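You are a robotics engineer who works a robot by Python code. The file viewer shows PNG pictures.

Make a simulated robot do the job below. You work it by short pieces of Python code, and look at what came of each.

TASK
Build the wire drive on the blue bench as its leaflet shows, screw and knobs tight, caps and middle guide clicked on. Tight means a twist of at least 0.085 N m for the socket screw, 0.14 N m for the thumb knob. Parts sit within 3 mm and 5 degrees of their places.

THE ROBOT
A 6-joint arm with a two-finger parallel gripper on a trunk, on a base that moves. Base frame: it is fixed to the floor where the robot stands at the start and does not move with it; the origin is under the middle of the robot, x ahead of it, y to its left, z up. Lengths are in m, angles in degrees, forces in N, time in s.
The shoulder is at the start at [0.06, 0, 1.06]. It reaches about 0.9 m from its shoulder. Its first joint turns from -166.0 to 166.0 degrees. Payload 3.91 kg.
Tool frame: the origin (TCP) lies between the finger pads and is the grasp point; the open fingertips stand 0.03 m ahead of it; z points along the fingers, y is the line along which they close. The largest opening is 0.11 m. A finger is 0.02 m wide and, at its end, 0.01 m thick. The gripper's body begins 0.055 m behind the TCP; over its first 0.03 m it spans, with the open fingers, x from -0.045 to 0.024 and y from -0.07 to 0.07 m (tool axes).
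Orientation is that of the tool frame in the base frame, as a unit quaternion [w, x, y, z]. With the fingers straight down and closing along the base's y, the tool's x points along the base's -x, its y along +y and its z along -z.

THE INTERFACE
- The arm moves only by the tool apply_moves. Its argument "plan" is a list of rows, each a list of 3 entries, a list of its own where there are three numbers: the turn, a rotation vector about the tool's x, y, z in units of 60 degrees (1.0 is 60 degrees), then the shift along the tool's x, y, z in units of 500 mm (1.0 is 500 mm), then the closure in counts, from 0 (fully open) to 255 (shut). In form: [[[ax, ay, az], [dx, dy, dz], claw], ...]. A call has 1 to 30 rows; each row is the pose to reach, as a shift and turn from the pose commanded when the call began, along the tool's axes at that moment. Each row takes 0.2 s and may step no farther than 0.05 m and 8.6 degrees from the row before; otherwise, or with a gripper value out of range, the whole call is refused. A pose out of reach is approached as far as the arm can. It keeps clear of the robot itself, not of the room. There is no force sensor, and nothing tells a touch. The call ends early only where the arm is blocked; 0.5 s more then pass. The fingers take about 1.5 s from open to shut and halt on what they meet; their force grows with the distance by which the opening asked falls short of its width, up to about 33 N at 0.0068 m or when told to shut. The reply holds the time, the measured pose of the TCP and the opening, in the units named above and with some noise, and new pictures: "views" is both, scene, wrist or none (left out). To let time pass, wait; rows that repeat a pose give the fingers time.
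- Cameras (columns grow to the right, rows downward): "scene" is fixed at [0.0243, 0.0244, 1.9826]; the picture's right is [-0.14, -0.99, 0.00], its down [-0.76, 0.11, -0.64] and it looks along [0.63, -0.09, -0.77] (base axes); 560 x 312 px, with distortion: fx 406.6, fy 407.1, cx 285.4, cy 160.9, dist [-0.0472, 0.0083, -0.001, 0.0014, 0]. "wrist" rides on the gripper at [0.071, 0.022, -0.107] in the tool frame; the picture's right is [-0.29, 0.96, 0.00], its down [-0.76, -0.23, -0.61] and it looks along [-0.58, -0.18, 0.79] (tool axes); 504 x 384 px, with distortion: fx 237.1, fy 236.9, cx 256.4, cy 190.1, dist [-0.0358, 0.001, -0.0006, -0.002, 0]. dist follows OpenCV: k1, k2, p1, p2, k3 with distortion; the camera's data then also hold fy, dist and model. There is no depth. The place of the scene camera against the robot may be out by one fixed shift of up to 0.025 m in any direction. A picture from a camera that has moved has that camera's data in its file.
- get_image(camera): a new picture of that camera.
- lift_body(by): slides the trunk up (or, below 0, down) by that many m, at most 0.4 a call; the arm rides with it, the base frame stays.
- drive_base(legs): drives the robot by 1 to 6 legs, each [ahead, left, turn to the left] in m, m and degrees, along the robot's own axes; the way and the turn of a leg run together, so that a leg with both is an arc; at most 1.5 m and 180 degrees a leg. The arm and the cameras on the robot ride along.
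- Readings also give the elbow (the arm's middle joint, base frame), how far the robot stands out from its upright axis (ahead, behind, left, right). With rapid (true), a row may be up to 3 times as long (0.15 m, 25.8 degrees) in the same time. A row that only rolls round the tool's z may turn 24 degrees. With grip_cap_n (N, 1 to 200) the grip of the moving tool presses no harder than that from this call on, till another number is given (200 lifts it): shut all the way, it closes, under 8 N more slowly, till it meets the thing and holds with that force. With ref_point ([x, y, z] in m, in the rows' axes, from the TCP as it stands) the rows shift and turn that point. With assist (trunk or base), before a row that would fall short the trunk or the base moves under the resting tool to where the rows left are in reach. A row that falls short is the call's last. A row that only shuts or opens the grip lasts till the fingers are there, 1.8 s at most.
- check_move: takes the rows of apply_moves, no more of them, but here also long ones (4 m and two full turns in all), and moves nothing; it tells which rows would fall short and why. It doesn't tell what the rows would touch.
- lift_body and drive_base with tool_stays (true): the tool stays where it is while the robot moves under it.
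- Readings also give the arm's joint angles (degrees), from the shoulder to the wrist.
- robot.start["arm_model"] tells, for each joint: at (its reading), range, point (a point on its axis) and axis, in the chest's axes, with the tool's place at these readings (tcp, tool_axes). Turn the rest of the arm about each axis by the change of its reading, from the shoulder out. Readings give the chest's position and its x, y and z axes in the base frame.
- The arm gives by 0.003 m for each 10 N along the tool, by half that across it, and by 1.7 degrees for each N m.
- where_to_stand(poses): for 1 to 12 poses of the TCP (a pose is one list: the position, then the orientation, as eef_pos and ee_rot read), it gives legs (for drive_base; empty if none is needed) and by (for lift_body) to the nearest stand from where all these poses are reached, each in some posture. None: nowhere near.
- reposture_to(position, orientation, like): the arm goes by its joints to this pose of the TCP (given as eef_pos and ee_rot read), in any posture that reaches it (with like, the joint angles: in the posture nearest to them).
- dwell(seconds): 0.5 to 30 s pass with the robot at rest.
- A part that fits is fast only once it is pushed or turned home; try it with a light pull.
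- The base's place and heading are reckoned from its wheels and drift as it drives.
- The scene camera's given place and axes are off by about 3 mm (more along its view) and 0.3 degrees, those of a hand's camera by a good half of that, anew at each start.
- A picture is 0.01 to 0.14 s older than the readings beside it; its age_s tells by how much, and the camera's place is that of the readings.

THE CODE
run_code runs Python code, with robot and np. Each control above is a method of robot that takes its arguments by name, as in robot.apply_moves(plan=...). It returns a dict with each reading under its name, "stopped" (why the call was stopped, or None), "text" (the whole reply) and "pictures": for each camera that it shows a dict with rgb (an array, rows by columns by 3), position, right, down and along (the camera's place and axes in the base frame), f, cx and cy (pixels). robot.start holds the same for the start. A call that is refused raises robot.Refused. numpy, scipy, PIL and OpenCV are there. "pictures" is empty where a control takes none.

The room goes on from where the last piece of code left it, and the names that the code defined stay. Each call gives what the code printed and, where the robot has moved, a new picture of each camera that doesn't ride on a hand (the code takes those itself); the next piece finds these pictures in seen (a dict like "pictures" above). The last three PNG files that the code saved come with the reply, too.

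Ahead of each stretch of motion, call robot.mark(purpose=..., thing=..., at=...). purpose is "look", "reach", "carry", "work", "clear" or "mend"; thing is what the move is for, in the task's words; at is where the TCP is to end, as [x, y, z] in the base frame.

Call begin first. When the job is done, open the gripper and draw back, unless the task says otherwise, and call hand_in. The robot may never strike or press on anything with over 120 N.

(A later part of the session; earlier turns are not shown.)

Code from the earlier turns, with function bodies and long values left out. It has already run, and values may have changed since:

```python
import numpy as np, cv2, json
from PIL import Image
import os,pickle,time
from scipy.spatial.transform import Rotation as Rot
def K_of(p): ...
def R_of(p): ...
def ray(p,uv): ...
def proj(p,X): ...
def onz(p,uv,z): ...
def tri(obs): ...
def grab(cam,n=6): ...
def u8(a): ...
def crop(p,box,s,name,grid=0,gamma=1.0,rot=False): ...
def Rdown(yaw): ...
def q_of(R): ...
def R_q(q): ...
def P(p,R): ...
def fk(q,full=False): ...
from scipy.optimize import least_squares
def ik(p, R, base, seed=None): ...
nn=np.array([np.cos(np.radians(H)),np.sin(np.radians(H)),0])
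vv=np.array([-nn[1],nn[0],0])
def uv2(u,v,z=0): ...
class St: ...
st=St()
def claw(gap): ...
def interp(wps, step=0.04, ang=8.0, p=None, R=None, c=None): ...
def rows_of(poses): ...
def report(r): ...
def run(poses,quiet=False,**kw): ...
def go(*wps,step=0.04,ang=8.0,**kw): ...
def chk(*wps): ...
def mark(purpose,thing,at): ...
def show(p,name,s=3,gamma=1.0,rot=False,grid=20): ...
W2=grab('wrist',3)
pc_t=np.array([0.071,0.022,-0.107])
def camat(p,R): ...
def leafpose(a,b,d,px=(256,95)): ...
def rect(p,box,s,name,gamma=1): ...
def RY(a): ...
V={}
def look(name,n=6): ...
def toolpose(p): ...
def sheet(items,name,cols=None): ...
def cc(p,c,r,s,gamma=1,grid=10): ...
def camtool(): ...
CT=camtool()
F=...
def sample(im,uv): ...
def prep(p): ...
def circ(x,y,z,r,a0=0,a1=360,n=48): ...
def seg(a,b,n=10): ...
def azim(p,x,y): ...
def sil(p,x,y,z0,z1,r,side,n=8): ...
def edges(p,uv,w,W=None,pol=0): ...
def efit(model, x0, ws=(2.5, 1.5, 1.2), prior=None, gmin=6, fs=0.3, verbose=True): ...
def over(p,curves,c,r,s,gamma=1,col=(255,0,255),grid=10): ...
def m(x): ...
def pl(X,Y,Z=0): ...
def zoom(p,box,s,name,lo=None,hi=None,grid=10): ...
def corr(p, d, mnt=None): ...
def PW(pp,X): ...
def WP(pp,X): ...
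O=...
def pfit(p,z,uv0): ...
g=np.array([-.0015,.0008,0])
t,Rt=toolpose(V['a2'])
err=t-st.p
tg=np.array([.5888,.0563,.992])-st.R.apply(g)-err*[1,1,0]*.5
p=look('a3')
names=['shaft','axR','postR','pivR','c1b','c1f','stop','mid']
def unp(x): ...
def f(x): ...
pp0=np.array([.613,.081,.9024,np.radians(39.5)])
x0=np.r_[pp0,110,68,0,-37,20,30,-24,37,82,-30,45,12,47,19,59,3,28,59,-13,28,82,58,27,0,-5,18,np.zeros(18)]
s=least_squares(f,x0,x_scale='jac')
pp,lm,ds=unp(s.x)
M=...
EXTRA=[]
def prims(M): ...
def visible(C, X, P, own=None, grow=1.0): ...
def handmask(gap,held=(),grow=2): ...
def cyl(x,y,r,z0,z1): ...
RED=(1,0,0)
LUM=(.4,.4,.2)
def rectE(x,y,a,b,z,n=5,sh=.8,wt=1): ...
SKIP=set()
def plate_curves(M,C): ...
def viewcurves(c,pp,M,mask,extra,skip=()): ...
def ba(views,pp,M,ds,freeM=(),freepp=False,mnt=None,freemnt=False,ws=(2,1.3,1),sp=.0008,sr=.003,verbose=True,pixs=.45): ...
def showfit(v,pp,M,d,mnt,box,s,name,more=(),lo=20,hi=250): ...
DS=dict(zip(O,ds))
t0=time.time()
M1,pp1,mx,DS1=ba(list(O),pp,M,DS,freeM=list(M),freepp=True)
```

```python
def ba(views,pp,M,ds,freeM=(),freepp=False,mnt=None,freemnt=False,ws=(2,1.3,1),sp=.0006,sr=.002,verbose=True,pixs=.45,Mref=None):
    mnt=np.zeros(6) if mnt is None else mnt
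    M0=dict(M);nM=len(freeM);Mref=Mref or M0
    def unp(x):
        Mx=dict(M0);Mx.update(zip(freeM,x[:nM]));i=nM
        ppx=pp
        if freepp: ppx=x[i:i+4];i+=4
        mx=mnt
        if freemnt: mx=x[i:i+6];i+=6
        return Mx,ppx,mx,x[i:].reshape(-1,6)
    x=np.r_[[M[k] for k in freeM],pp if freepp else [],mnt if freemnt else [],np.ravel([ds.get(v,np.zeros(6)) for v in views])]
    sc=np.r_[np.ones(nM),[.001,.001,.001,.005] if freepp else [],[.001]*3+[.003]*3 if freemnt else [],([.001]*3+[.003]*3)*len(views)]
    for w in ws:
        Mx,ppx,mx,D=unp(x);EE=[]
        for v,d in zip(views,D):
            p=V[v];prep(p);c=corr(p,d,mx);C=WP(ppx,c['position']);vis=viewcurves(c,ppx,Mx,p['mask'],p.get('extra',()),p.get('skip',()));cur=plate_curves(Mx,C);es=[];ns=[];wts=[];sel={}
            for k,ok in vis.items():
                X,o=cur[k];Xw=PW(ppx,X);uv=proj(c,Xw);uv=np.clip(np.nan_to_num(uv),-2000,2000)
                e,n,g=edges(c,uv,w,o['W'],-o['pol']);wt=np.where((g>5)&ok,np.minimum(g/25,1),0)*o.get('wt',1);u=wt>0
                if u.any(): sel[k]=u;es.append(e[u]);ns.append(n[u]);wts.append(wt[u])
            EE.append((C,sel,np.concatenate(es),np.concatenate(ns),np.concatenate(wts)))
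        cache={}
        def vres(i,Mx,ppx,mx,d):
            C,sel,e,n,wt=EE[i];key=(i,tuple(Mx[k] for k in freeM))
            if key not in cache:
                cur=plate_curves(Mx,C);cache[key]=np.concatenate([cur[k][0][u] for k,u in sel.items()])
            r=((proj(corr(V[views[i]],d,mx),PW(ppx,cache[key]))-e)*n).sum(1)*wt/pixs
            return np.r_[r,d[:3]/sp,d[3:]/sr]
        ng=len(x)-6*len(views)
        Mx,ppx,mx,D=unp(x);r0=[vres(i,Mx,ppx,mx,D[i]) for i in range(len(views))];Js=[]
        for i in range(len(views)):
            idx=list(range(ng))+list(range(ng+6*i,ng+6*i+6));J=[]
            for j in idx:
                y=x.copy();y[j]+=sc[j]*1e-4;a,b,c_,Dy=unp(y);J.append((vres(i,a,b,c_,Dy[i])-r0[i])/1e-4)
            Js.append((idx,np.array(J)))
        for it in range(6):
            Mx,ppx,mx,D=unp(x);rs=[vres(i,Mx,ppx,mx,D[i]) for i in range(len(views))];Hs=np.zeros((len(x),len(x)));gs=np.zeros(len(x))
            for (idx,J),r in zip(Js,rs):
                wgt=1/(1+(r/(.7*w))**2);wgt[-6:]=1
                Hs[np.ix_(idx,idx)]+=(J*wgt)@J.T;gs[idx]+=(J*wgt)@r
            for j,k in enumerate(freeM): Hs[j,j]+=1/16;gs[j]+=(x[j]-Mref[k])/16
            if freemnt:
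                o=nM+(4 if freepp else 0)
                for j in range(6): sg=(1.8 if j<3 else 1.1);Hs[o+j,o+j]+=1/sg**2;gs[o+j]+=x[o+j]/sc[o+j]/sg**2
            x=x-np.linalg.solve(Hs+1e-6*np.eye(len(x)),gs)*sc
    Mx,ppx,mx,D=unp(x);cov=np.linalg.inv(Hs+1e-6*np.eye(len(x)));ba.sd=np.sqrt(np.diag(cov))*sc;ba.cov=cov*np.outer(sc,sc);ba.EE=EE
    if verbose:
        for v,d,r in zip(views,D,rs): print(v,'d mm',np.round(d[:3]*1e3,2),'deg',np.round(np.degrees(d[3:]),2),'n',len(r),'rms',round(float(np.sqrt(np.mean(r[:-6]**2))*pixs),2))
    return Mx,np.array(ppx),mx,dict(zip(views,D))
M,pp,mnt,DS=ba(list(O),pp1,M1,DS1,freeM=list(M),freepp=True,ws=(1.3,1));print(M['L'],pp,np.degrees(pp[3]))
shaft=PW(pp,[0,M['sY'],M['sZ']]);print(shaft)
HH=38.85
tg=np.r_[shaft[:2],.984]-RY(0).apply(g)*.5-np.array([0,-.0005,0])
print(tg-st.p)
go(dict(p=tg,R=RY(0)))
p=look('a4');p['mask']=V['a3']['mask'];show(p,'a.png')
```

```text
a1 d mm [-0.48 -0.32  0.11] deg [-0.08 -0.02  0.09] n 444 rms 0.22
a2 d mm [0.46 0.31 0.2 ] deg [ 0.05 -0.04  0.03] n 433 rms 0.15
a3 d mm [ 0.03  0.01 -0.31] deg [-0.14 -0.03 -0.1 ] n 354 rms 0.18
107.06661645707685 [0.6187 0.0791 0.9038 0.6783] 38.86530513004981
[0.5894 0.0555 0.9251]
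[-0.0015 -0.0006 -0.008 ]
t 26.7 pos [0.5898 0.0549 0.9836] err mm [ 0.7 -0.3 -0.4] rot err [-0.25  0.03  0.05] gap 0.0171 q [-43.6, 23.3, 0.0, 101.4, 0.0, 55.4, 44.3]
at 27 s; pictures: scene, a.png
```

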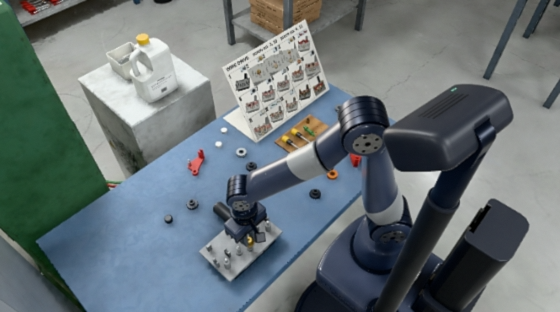

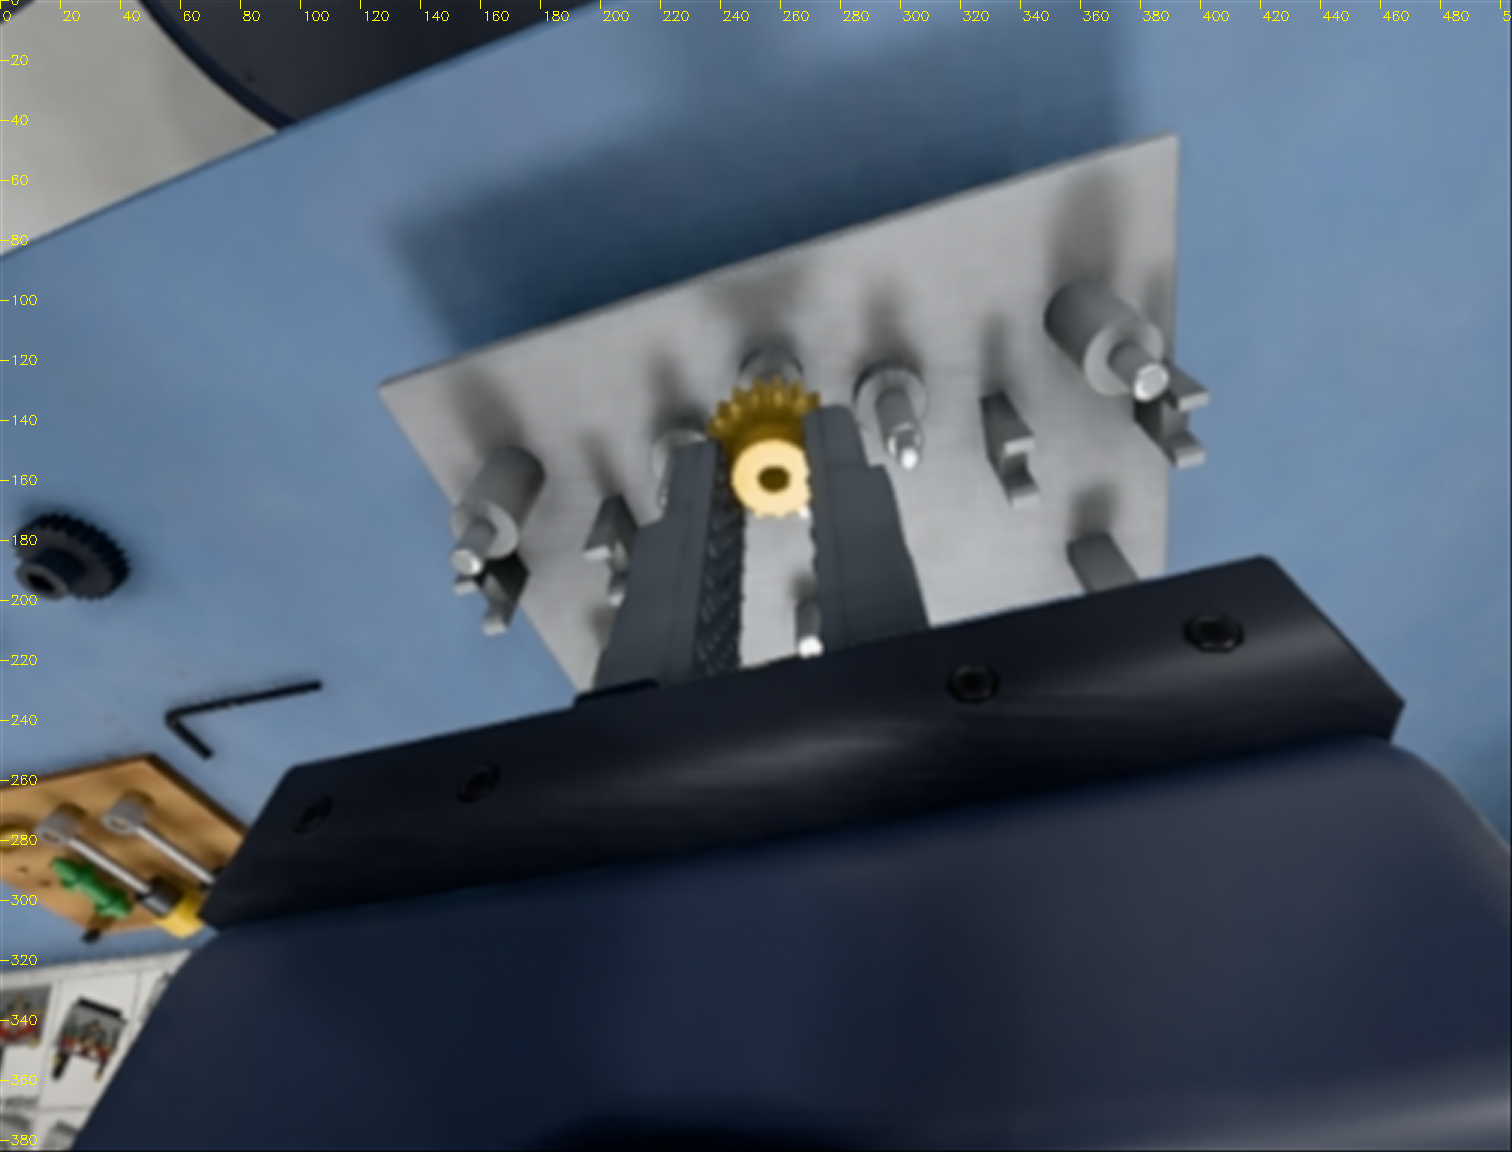

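```python
_,_,_,d4=ba(['a4'],pp,M,{},ws=(6,4,2,1.3),sp=.003);DS.update(d4)
Mref=dict(M)
M,pp,mnt,DS=ba(['a1','a2','a3','a4'],pp,M,DS,freeM=list(M),freepp=True,freemnt=True,ws=(1.5,1.3,1),Mref=Mref)
print({k:(round(float(v),1),round(float(s),1)) for (k,v),s in zip(M.items(),ba.sd)});print(pp,np.degrees(pp[3]),'mnt',mnt[:3]*1e3,np.degrees(mnt[3:]),ba.sd[len(M):len(M)+10]*1e3)
showfit('a4',pp,M,DS['a4'],mnt,(120,35,410,230),5.5,'a.png');
def CTm(p=None):
    q=corr(CT,np.zeros(6),mnt)
    if p is not None: q['rgb']=p['rgb'];q['pre']=prep(p)
    return q
def truetool(v):
    t,Rt=toolpose(V[v]);d=DS[v];Rd=Rot.from_rotvec(d[3:]);c=corr(V[v],d,mnt)
    Rn=Rd*Rt
    return c['position']-Rn.apply(pc_t+mnt[:3]),Rn
for v in DS:
    t,Rt=truetool(v);print(v,(t-V[v]['cmd'][0])*1e3,np.degrees((Rt*V[v]['cmd'][1].inv()).as_rotvec()))
q=CTm(V['a4'])
for g_,obs in((.05004,[(214.8,152.3),(225.7,175.6),(293.7,130.5)]),(.11,[(174.7,164.7),(187.5,186),(343,117.5)])): print(onz(q,obs,.03).ravel()*1e3)
```

```text
a4 d mm [-2.41  0.34 -1.46] deg [ 0.06 -0.03 -0.09] n 348 rms 0.48
a1 d mm [-0.58  0.09  0.19] deg [-0.09  0.05  0.13] n 443 rms 0.22
a2 d mm [0.58 0.4  0.43] deg [ 0.02 -0.01 -0.01] n 432 rms 0.16
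a3 d mm [ 0.02 -0.37  0.47] deg [-0.16  0.04 -0.14] n 351 rms 0.2
a4 d mm [-0.02 -0.11 -1.09] deg [-0.03 -0.09  0.03] n 353 rms 0.23
{'L': (106.1, 0.6), 'W': (66.6, 0.4), 'sY': (-37.2, 0.2), 'sZ': (22.5, 0.4), 'sR': (5.2, 0.1), 'sH': (2.1, 0.1), 'sCR': (8.2, 0.3), 'sCZ': (8.4, 1.1), 'aX': (29.5, 0.2), 'aY': (-23.4, 0.2), 'aZ': (40.3, 0.5), 'aR': (2.3, 0.1), 'aSZ': (31.9, 0.6), 'aSR': (4.6, 0.1), 'aCR': (9.8, 0.2), 'aCZ': (10.4, 0.7), 'rX': (80.8, 0.5), 'rY': (-30.5, 0.2), 'rZ': (46.6, 0.4), 'rR': (3.5, 0.1), 'rSZ': (32.0, 0.4), 'rSR': (8.7, 0.1), 'pX': (11.8, 0.1), 'pY': (47.0, 0.4), 'pZ': (19.1, 0.5), 'pR': (4.2, 0.1), 'mY': (-4.9, 0.2), 'mZ': (20.7, 0.5), 'mR': (2.5, 0.1), 'mS': (5.0, 4.0), 'mSZ': (12.0, 4.0), 'c1': (56.9, 0.4), 'c2': (98.0, 0.6), 'cY': (-4.7, 0.1), 'cZ': (29.7, 0.3), 'cT': (3.5, 0.0), 'cI': (6.3, 0.1), 'cO': (10.0, 0.1), 'tX': (81.1, 0.5), 'tY': (46.6, 0.4), 'tZ': (28.1, 0.5), 'tA': (6.4, 0.1), 'tB': (3.9, 0.1)}
[0.6194 0.0772 0.9053 0.6786] 38.88232647808055 mnt [ 0.0703 -1.4367  0.0028] [-0.3394  0.2283 -0.0008] [0.5565 0.5903 2.2868 3.3277 0.7304 0.6254 1.8    1.5845 1.466  3.1662]
a1 [ 0.1768 -0.1287  0.9093] [-0.0778  0.0145 -0.0289]
a2 [0.229  0.0946 0.8874] [-0.1458 -0.129  -0.0934]
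a3 [ 1.4712 -0.8046  1.741 ] [-0.1804 -0.0412 -0.1838]
a4 [ 1.68   -0.8829  1.0245] [-0.265  -0.12   -0.0898]
[  8.8025 -25.7749  30.     -10.1608 -25.5983  30.       8.7034  26.1135  30.    ]
[  8.0321 -55.1679  30.     -10.5426 -55.0021  30.       8.3756  55.9472  30.    ]
at 27 s; pictures: a.png
```

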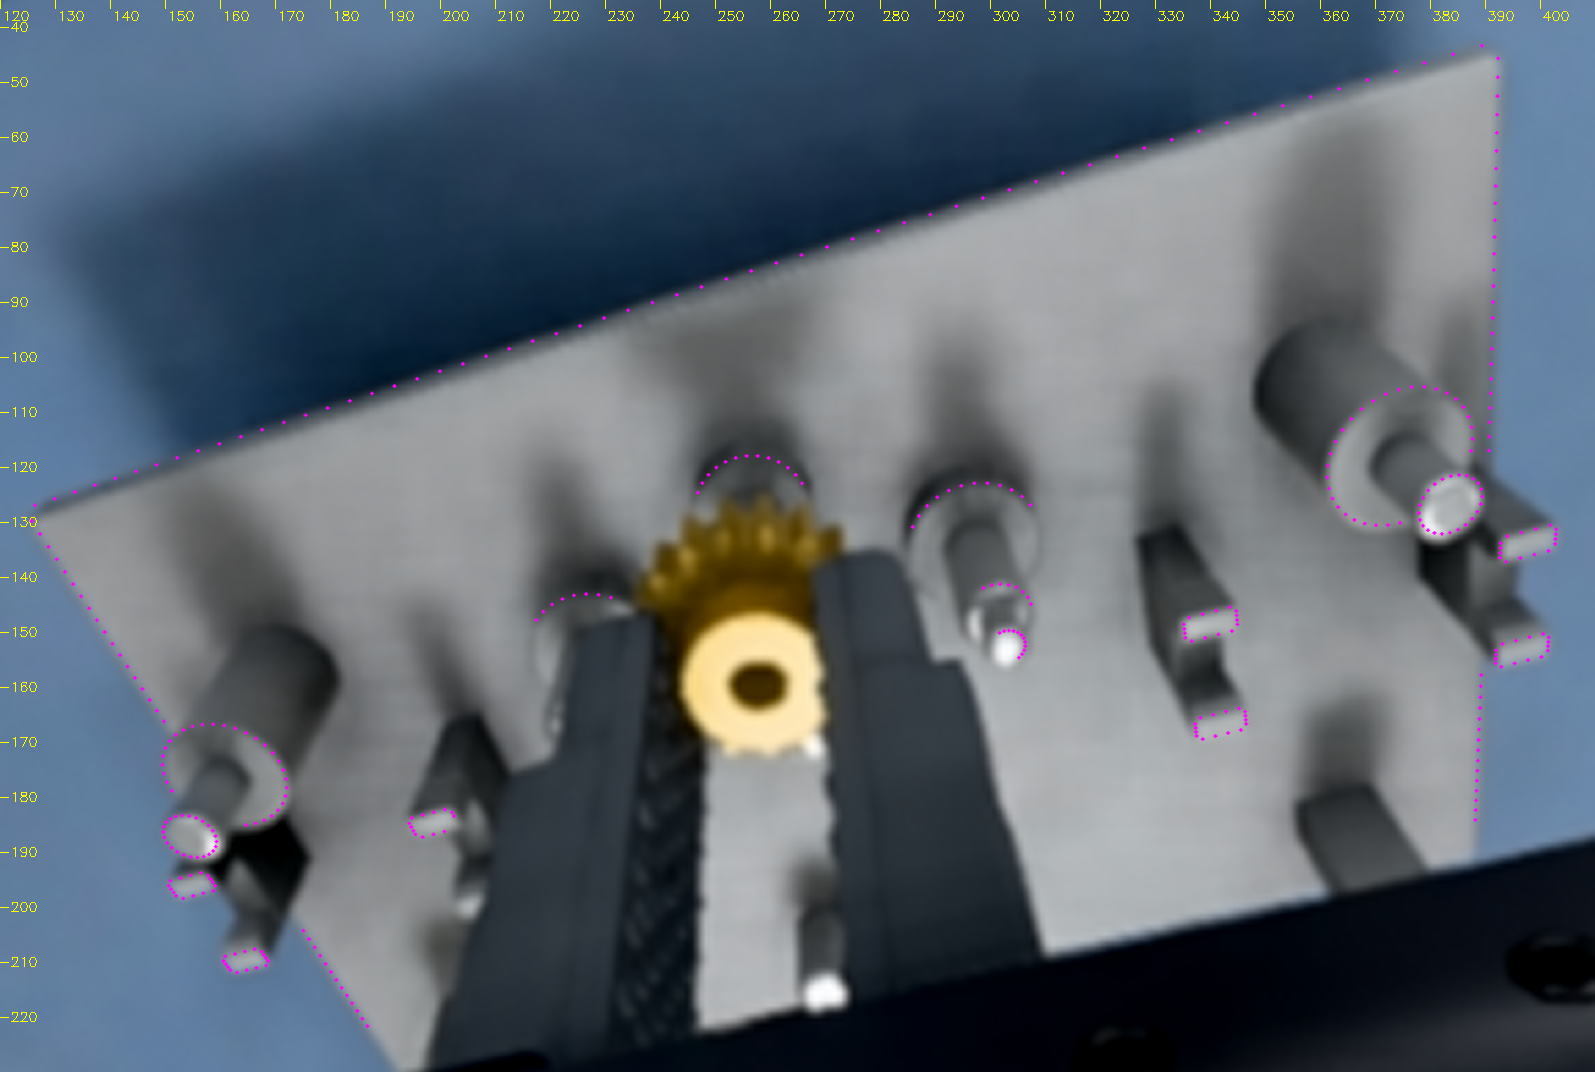

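```python
_pc=plate_curves
def plate_curves(M,C):
    o=_pc(M,C)
    for i,out in enumerate((C[0]-M['L'],C[1]-M['W'],-C[0]-M['L'],-C[1]-M['W'])):
        if out>0:
            X,op=o['edge%d'%i];band=6*out/C[2]*237/C[2]
            if band<2.5: X=X+[0,0,-3];op=dict(op,wt=.3 if band>.5 else .8)
            o['edge%d'%i]=(X,op)
    return o
M,pp,mnt,DS=ba(['a1','a2','a3','a4'],pp,M,DS,freeM=list(M),freepp=True,freemnt=True,mnt=mnt,ws=(1.5,1.3,1),Mref=Mref)
print({k:round(float(v),1) for k,v in M.items()});print(pp,np.degrees(pp[3]),'mnt',mnt[:3]*1e3,np.degrees(mnt[3:]))
def pba(obs,zfix={},sp=.0006,sr=.0015,px=.25,verbose=True):
    # obs: {view:{name:uv}}
    vs=list(obs);nm=sorted({k for v in vs for k in obs[v]});X0=[]
    for k in nm:
        o=[(corr(V[v],np.zeros(6),mnt),obs[v][k]) for v in vs if k in obs[v]]
        X0.append(onz(o[-1][0],o[-1][1],zfix[k][0]) if k in zfix else tri(o)[0])
    def f(x):
        X=dict(zip(nm,x[:3*len(nm)].reshape(-1,3)));D=x[3*len(nm):].reshape(-1,6);r=[]
        for v,d in zip(vs,D):
            c=corr(V[v],d,mnt)
            for k,uv in obs[v].items(): r+=list((proj(c,X[k])-uv)/px)
            r+=list(d[:3]/sp)+list(d[3:]/sr)
        for k,(z,s) in zfix.items(): r.append((X[k][2]-z)/s)
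        return np.array(r)
    s=least_squares(f,np.r_[np.ravel(X0),np.zeros(6*len(vs))],x_scale=1e-3);sd=np.sqrt(np.diag(np.linalg.inv(s.jac.T@s.jac)))
    X=dict(zip(nm,s.x[:3*len(nm)].reshape(-1,3)));D=dict(zip(vs,s.x[3*len(nm):].reshape(-1,6)));DS.update(D)
    if verbose:
        for i,k in enumerate(nm): print(k,X[k],'sd',np.round(sd[3*i:3*i+3]*1e3,2))
        print('chi',round(float(np.sqrt(np.mean(s.fun**2))),2),{v:np.round(d[:3]*1e3,1).tolist() for v,d in D.items()})
    return X
def intool(v,X):
    t,Rt=truetool(v);return Rt.inv().apply(np.array(X)-t)
ob={'p1':{k:o[0] for k,o in F.items()},'p2':{k:o[1] for k,o in F.items()},'p3':{'pin':(259.2,148.2)},'p4':{'pin':(257.7,159.7)}}
X=pba(ob);print('pinion in tool at p4',intool('p4',X['pin'])*1e3)
zh=intool('p4',X['pin'])[2]
q=CTm(V['a4']);c=onz(q,(257.7,159.6),zh)
x=efit(lambda x:[(q,circ(x[0],x[1],zh,x[2])),(q,circ(x[0],x[1],zh,x[3],-70,50,20)),(q,circ(x[0],x[1],zh,x[3],160,230,14))],[c[0],c[1],.003,.009]);print(x*1e3)
held=np.r_[x[:2],zh]
t,Rt=truetool('a4');print('hub top in plate',WP(pp,t+Rt.apply(held)),'bottom',WP(pp,t+Rt.apply(held+[0,0,.018])),'shaft',M['sY'],M['sZ'],'tilt',np.degrees(Rt.apply([0,0,1])[:2]))
```

```text
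a1 d mm [-0.45 -0.07  0.16] deg [-0.06  0.05  0.12] n 442 rms 0.2
a2 d mm [0.56 0.39 0.27] deg [ 0.06 -0.03  0.01] n 432 rms 0.15
a3 d mm [-0.06 -0.25  0.17] deg [-0.1  -0.02 -0.12] n 354 rms 0.21
a4 d mm [-0.05 -0.07 -0.59] deg [ 0.01 -0.   -0.01] n 365 rms 0.19
{'L': 106.2, 'W': 66.5, 'sY': -37.3, 'sZ': 21.3, 'sR': 5.2, 'sH': 2.2, 'sCR': 8.3, 'sCZ': 7.3, 'aX': 29.6, 'aY': -23.5, 'aZ': 39.2, 'aR': 2.3, 'aSZ': 30.4, 'aSR': 4.5, 'aCR': 9.7, 'aCZ': 8.6, 'rX': 81.2, 'rY': -30.7, 'rZ': 45.9, 'rR': 3.6, 'rSZ': 31.5, 'rSR': 8.8, 'pX': 11.9, 'pY': 47.2, 'pZ': 18.4, 'pR': 4.3, 'mY': -4.8, 'mZ': 19.7, 'mR': 2.5, 'mS': 5.0, 'mSZ': 12.0, 'c1': 57.1, 'c2': 98.5, 'cY': -4.8, 'cZ': 28.9, 'cT': 3.5, 'cI': 6.4, 'cO': 10.1, 'tX': 81.4, 'tY': 46.7, 'tZ': 27.5, 'tA': 6.4, 'tB': 3.9}
[0.6196 0.0775 0.9057 0.6788] 38.89496613938631 mnt [ 0.5912 -0.9663  0.0001] [-0.1785  0.1651 -0.0153]
armhole [0.9299 0.2175 0.8726] sd [1.17 3.77 2.43]
gear [0.9301 0.0219 0.8816] sd [0.92 1.25 1.8 ]
key [ 0.8275 -0.0803  0.8628] sd [0.39 0.51 2.15]
pin [ 0.7861 -0.0461  0.8795] sd [0.56 0.77 1.84]
chi 0.36 {'p1': [0.5, -0.2, -0.2], 'p2': [0.4, 0.3, 0.0], 'p3': [-0.2, -0.0, 0.0], 'p4': [-0.6, -0.0, 0.1]}
pinion in tool at p4 [-0.8664  0.2916 23.8603]
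rms 0.249 n 81
[-0.7995  0.3986  3.1762  8.9301]
hub top in plate [ -0.5239 -36.4121  55.9017] bottom [ -0.4625 -36.4489  37.9018] shaft -37.25606579586127 21.303659961906433 tilt [ 0.0315 -0.2257]
at 27 s; pictures: none, as the robot has not moved
```

```python
V['w2']=W2;W2['cmd']=(np.array([0.859,-0.1913,1.1359]),Rdown(39.46+72),0)
def hole(v,uv,z,r,pol=1,cam=None):
    p=V[v];prep(p);c=corr(p,DS.get(v,np.zeros(6)),mnt) if cam is None else cam;X=onz(c,uv,z)
    x=efit(lambda x:[(c,circ(x[0],x[1],z,x[2],0,352,46),dict(W=LUM,pol=-pol))],[X[0],X[1],r],ws=(2,1.3,1),gmin=2,verbose=False)
    u=proj(c,[x[0],x[1],z]);return u,x[2]
ob={v:{} for v in('w2','p1','p2','p3','p4','a1','a2','a3','a4')};tiles=[]
for v,k,uv,z,r in [('w2','pin',(290.7,166),.879,.003),('p1','pin',(336.3,85.8),.879,.003),('p2','pin',(257.4,133.2),.879,.003),('p3','pin',(259.2,148.2),.879,.003),('p4','pin',(257.7,159.7),.879,.003),
  ('w2','gear1',(211,191.5),.882,.005),('p1','gear1',(163.3,95.8),.882,.005),('p2','gear1',(60.7,145.2),.882,.005),('a1','gear2',(119.5,173),.882,.005),('a2','gear2',(61.5,154.5),.882,.005),
  ('w2','gear3',(307.5,91.5),.882,.005),('a4','gear3',(13,193),.882,.005),('p1','armhole',(143.5,227),.873,.0045),('p2','armhole',(79,268),.873,.0045),('a1','armhole',(29.5,137.5),.873,.0045)]:
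    u,rr=hole(v,uv,z,r);ob[v][k]=u;print(v,k,np.round(u,2),round(rr*1e3,2))
    c=corr(V[v],DS.get(v,np.zeros(6)),mnt);X=onz(c,u,z);tiles.append(over(c,[circ(*X,rr,n=20)],u,12,10,.7,grid=0))
sheet(tiles,'a.png',5)
ob['p1']['key']=(312,23);ob['p2']['key']=(222,62);ob['w2']['key']=(270,143.3);ob['a4']['key']=(107.3,228.3)
for v in('a1','a2','a3','a4'):
    c=corr(V[v],DS[v],mnt)
    for i,Xp in enumerate(([0,-37,21],[81,-30,45],[12,47,18],[-80,-30,45],[80,47,27])): ob[v]['v%d'%i]=proj(c,PW(pp,Xp))
keep={v:DS[v].copy() for v in('a1','a2','a3','a4')}
X=pba(ob);print('pinion in tool at p4',intool('p4',X['pin'])*1e3);DS.update(keep)
```

```text
w2 pin [290.85 166.45] 2.5
p1 pin [336.36  85.98] 3.1
p2 pin [257.3  133.28] 3.11
p3 pin [259.27 148.18] 3.12
p4 pin [257.63 159.71] 3.08
w2 gear1 [210.9  192.16] 4.08
p1 gear1 [163.29  95.99] 5.15
p2 gear1 [ 60.57 145.43] 5.01
a1 gear2 [119.07 173.23] 4.29
a2 gear2 [ 61.41 154.52] 4.56
w2 gear3 [307.45  91.72] 4.68
a4 gear3 [ 13.49 194.37] 4.57
p1 armhole [143.33 227.06] 4.56
p2 armhole [ 78.83 268.54] 4.54
a1 armhole [ 30.   137.31] 4.59
armhole [0.9305 0.2191 0.8723] sd [0.69 1.29 1.09]
gear1 [0.9311 0.0233 0.8801] sd [0.55 0.63 0.96]
gear2 [0.7979 0.2248 0.8846] sd [1.42 2.14 2.48]
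gear3 [ 0.7839 -0.1772  0.8815] sd [0.47 0.42 0.76]
key [ 0.8276 -0.0798  0.8608] sd [0.33 0.33 0.76]
pin [ 0.7859 -0.0453  0.8778] sd [0.37 0.46 0.99]
v0 [0.5908 0.0542 0.9266] sd [0.35 0.42 0.96]
v1 [ 0.6471 -0.0045  0.9508] sd [0.35 0.29 0.82]
v2 [0.6637 0.0976 0.9237] sd [0.42 0.57 0.99]
v3 [0.546  0.121  0.9505] sd [0.43 0.72 0.97]
v4 [0.7064 0.0446 0.9328] sd [0.52 0.39 0.93]
chi 0.38 {'w2': [-0.4, 0.0, -0.1], 'p1': [0.8, 0.2, -0.1], 'p2': [0.4, 0.4, -0.1], 'p3': [-0.1, 0.1, 0.0], 'p4': [-0.5, -0.1, 0.1], 'a1': [-0.6, -0.4, 0.1], 'a2': [0.5, 0.3, 0.3], 'a3': [0.1, -0.6, 0.0], 'a4': [-0.2, -0.1, -0.3]}
pinion in tool at p4 [-1.7595 -0.013  25.4905]
at 27 s; pictures: a.png
```

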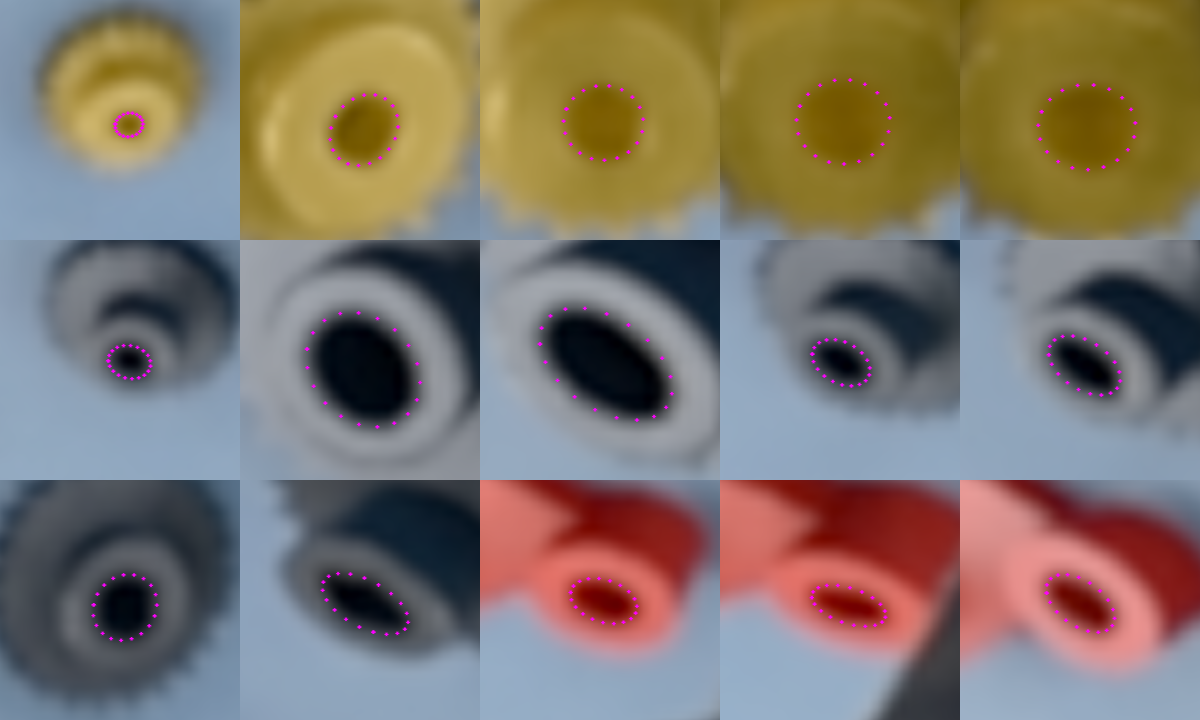

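```python
def heldxy(v,uv,z):
    return onz(CTm(),uv,z)
held=heldxy('a4',proj(q,held),.0255);print(held*1e3)
HELD=dict(top=held,h=.0185,mask=[cyl(-.0026,.0005,.0155,.033,.044)])
def pvec(d): return PW(pp,d)-pp[:3]
def where(name,gap=None,ws=(3,1.8,1.2,1),skip=()):
    p=look(name);gap=st.last['finger_gap'] if gap is None else gap
    p['mask']=handmask(gap,HELD['mask'] if HELD else ());p['extra']=list(EXTRA);p['skip']=set(SKIP)|set(skip)
    _,_,_,d=ba([name],pp,M,{},mnt=mnt,ws=ws,sp=.001);DS.update(d)
    return tell(name)
def tell(name):
    t,Rt=truetool(name);p=V[name]
    print('tool',np.round(WP(pp,t),2),'true-cmd',np.round(WP(pp,t)-WP(pp,p['cmd'][0]),2),'sd',np.round(ba.sd[:3]*1e3,2),'tilt',np.round(np.degrees(WP(pp,pp[:3]+Rt.apply([0,0,1]))[:2]/1e3),2))
    if HELD:
        b=WP(pp,t+Rt.apply(HELD['top']+[0,0,HELD['h']]));print('held bottom',np.round(b,2));return b
    return WP(pp,t)
b=tell('a4')
go(dict(p=st.p+pvec(np.array([0,M['sY'],24.5])-b)))
b=where('a5')
```

```text
[-1.7066  0.14   25.5   ]
tool [ -0.21 -37.16  79.76] true-cmd [1.57 0.66 1.44] sd [633.2 396.6 248.3] tilt [ 0.2  -0.12]
held bottom [ -0.19 -35.55  35.76]
t 27.3 pos [0.5876 0.0538 0.9737] err mm [-0.3 -0.1  1. ] rot err [-0.25  0.03 -0.06] gap 0.0171 q [-43.9, 24.3, 0.0, 102.5, 0.0, 53.4, 44.5] 
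a5 d mm [-0.21 -1.13  0.1 ] deg [-0.01 -0.06  0.02] n 335 rms 0.19
tool [ -0.31 -39.94  68.79] true-cmd [ 1.27 -0.41  1.73] sd [0.22 0.26 0.16] tilt [ 0.16 -0.08]
held bottom [ -0.32 -38.3   24.79]
at 27 s; pictures: scene
```

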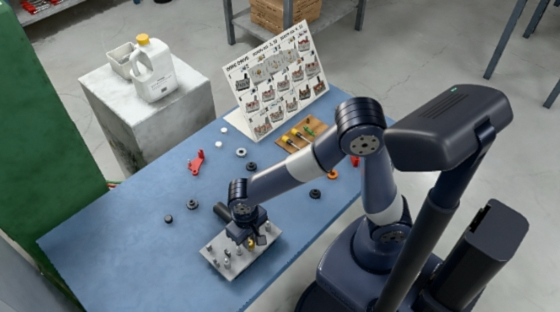

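```python
go(dict(p=st.p+pvec(np.array([0,M['sY'],22.8])-b)))
b=where('a6')
```

```text
t 28.0 pos [0.5884 0.0526 0.9698] err mm [-0.5 -1.7 -0.9] rot err [-0.25  0.03 -0.06] gap 0.0171 q [-43.7, 24.7, 0.0, 102.5, 0.0, 53.0, 44.2] 
a6 d mm [-0.21 -0.18  0.16] deg [ 0.01 -0.08  0.09] n 336 rms 0.19
tool [  0.2  -38.53  66.13] true-cmd [ 1.46 -0.04  1.05] sd [0.22 0.26 0.16] tilt [ 0.22 -0.12]
held bottom [  0.23 -36.91  22.12]
at 28 s; pictures: scene
```

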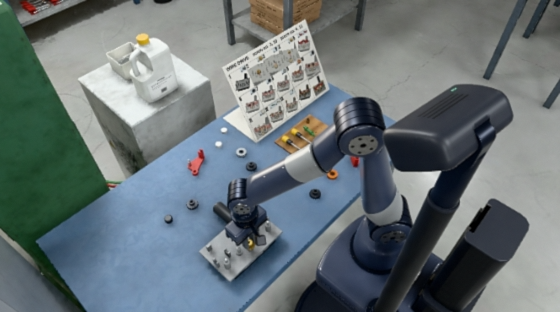

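```python
def diffheld(v0,v1,box=(228,118,285,178),s=10,name='a.png',g=.7):
    sheet([crop(V[v],box,s,None,10,g) for v in(v0,v1)],name)
go(dict(p=st.p+pvec([-.2,-.2,-5]),n=2))
b=where('a7');diffheld('a6','a7')
for v in('a6','a7'): print(hole(v,(257.7,159.6),.0255,.003,cam=CTm(V[v])))
```

```text
t 28.7 pos [0.5892 0.0542 0.9657] err mm [ 0.6 -0.2 -0. ] rot err [-0.25  0.03 -0.06] gap 0.0171 q [-43.7, 25.4, 0.0, 102.7, 0.0, 52.2, 44.2] 
a7 d mm [-0.24 -0.98  0.99] deg [ 0.01 -0.1   0.07] n 333 rms 0.21
tool [ -0.27 -37.85  61.16] true-cmd [1.19 0.84 1.08] sd [0.21 0.26 0.16] tilt [ 0.26 -0.13]
held bottom [ -0.2  -36.24  17.16]
(array([257.8302, 160.5642]), np.float64(0.0019745677631575844))
(array([254.0816, 159.53  ]), np.float64(-0.0005653800996130447))
at 29 s; pictures: scene, a.png
```

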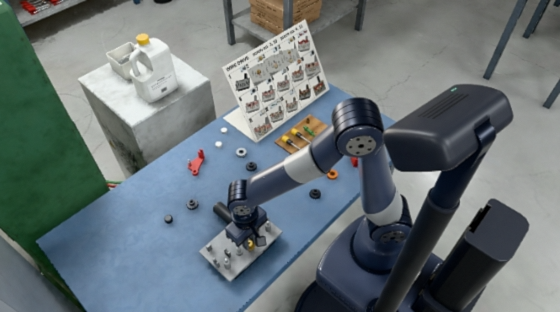

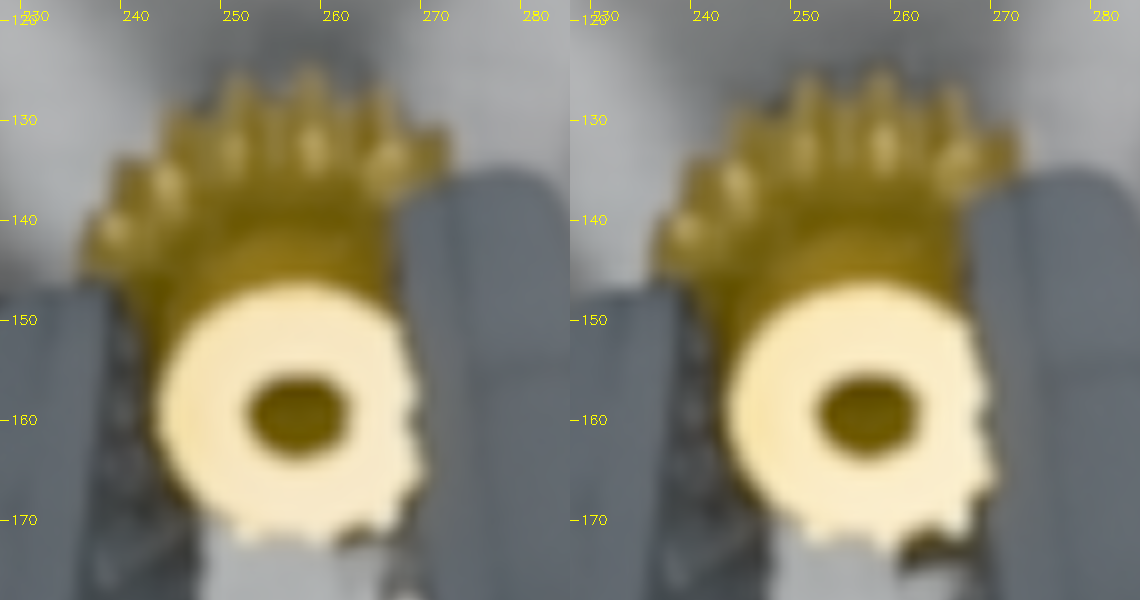

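```python
go(dict(p=st.p+pvec([0,-.2,-10.5]),n=3))
b=where('a8');diffheld('a7','a8')
```

```text
t 29.5 pos [0.5882 0.0536 0.9567] err mm [-0.2 -0.7  1.5] rot err [-0.25  0.03 -0.06] gap 0.0171 q [-43.8, 26.4, 0.0, 103.3, -0.1, 50.5, 44.4] 
a8 d mm [ 0.34 -0.51  0.42] deg [ 0.02 -0.14  0.03] n 301 rms 0.21
tool [ -0.02 -38.46  52.15] true-cmd [1.44 0.43 2.57] sd [0.21 0.27 0.16] tilt [0.19 0.02]
held bottom [ -0.02 -36.73   8.15]
at 29 s; pictures: scene, a.png
```

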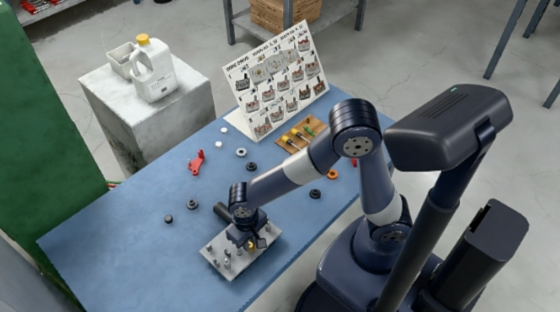

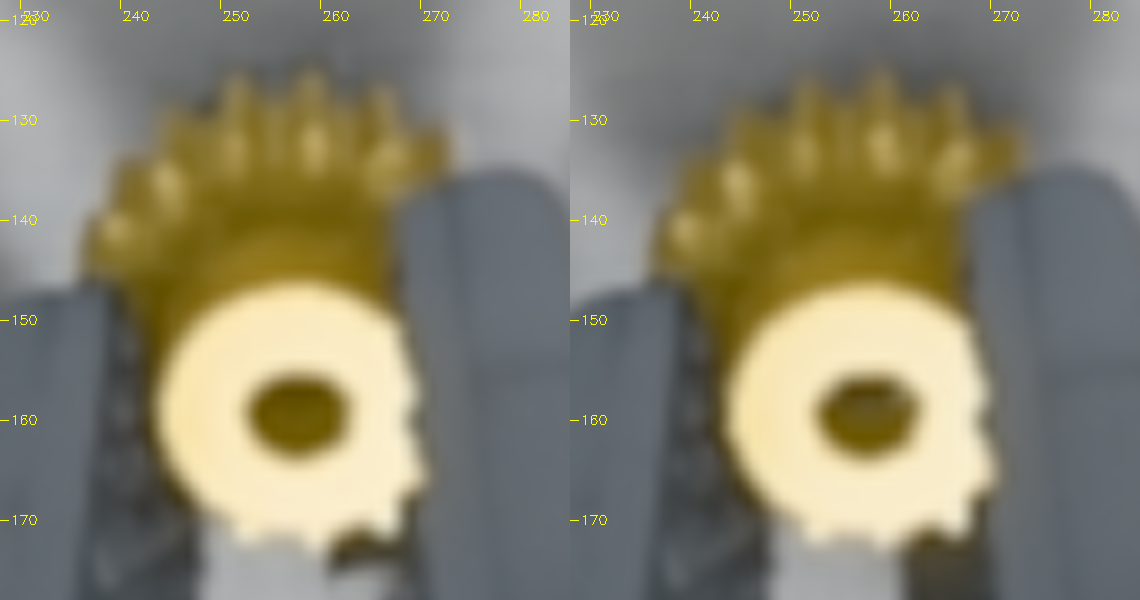

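```python
def hole(v,uv,z,r,pol=1,cam=None):
    p=V[v];prep(p);c=corr(p,DS.get(v,np.zeros(6)),mnt) if cam is None else cam;X=onz(c,uv,z)
    if cam is not None: pol=-pol
    x=efit(lambda x:[(c,circ(x[0],x[1],z,x[2],0,352,46),dict(W=LUM,pol=-pol))],[X[0],X[1],r],ws=(2,1.3,1),gmin=2,verbose=False)
    u=proj(c,[x[0],x[1],z]);return u,x[2]
def cam(v): return corr(V[v],DS.get(v,np.zeros(6)),mnt)
scr,res=tri([(cam('w2'),(65.5,45.5)),(cam('a4'),(30,312.5))]);print(scr,res)
mark('clear','pinion',st.p+[0,0,.05])
go(dict(p=st.p+[0,0,.0012],c=claw(.0235),n=2),dict(p=st.p+[0,0,.05]))
HELD=None;EXTRA=[('c',0,M['sY'],15.3,8,18.5),('c',0,M['sY'],9,8,26.6)];SKIP={'shaft'}
where('a9');print(WP(pp,onz(cam('a9'),hole('a9',proj(cam('a9'),PW(pp,[0,M['sY'],26.6])),pp[2]+.0266,.003)[0],pp[2]+.0266)))
Image.fromarray(cc(V['a9'],(255,130),50,8)).save('b.png')
mark('reach','socket screw',scr+[0,0,.024])
go(dict(p=pl(.10,0,.11),R=RY(0)),dict(p=np.r_[scr[:2],.985]-.04*nn+.03*vv,R=RY(20)),step=.045)
show(look('s1'),'a.png')
```

```text
[ 1.1175 -0.2128  0.8832] [array([ 0.1, -0.3]), array([0.1, 0.2])]
t 31.0 pos [0.5872 0.0541 1.0061] err mm [-1.2 -0.2  0.9] rot err [-0.11 -0.04 -0.06] gap 0.0229 q [-43.8, 21.0, 0.0, 100.1, -0.1, 59.1, 44.5] 
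a9 d mm [ 0.23 -0.08 -0.53] deg [ 0.06 -0.15  0.02] n 450 rms 0.22
tool [ -0.48 -38.6  101.66] true-cmd [0.98 0.28 2.09] sd [0.25 0.25 0.16] tilt [0.1 0.1]
[  0.0858 -36.9389  26.6   ]
t 35.1 pos [ 1.069  -0.2146  0.985 ] err mm [1.4 0.  0. ] rot err [-0.06  0.1   0.07] gap 0.0229 q [28.2, 44.2, 0.0, 67.3, 0.0, 68.5, -47.7]
at 35 s; pictures: scene, b.png, a.png
```

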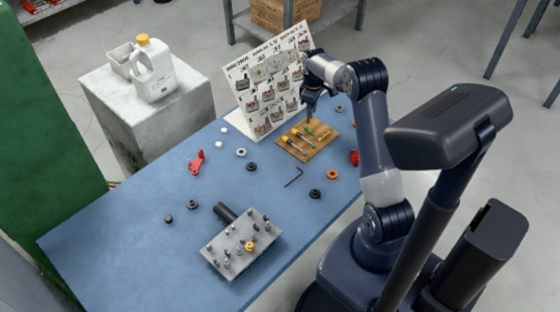

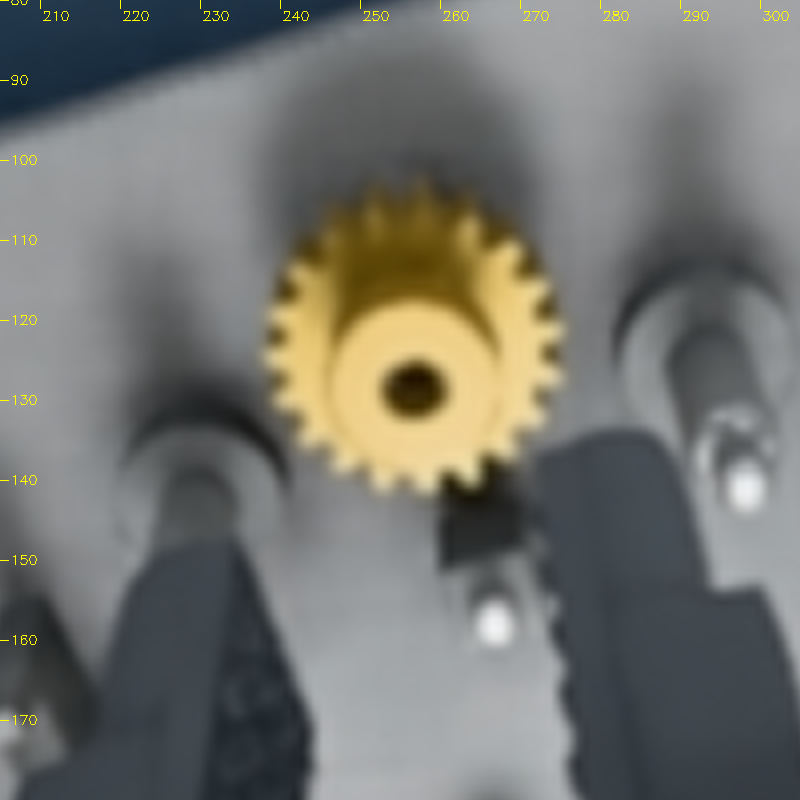

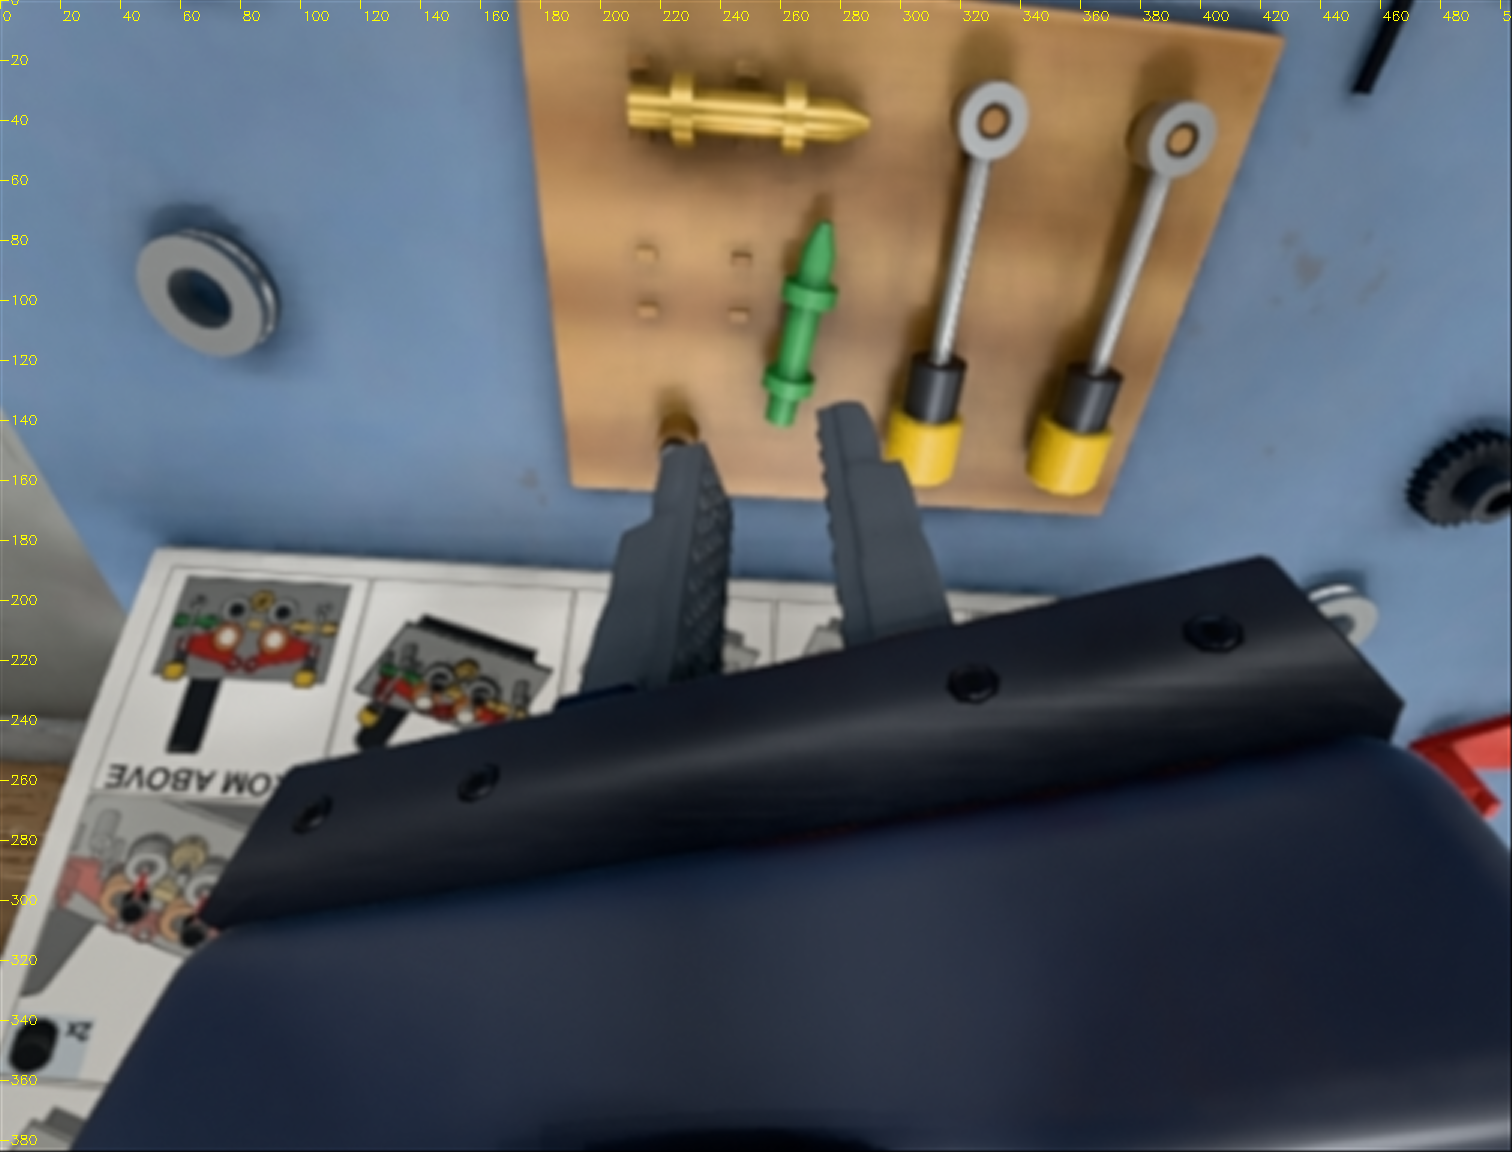

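```python
go(dict(p=np.r_[scr[:2],.962],R=RY(35)))
a=look('s2')
go(dict(p=np.r_[scr[:2],.925],R=RY(115)))
b=look('s3')
sheet([cc(a,(257,130),45,9,.7),cc(b,(257,140),45,9,.7)],'a.png')
show(b,'b.png',2)
```

```text
t 36.0 pos [ 1.1177 -0.2138  0.9616] err mm [ 0.2 -1.  -0.4] rot err [-0.25 -0.05 -0.11] gap 0.0229 q [29.0, 53.1, 0.0, 55.3, -0.2, 71.5, -63.3] 
t 38.4 pos [ 1.1182 -0.2112  0.9253] err mm [0.7 1.6 0.3] rot err [-0.31  0.19 -0.09] gap 0.0229 q [28.9, 56.0, 0.0, 56.7, -0.2, 67.5, -143.1]
at 38 s; pictures: scene, a.png, b.png
```

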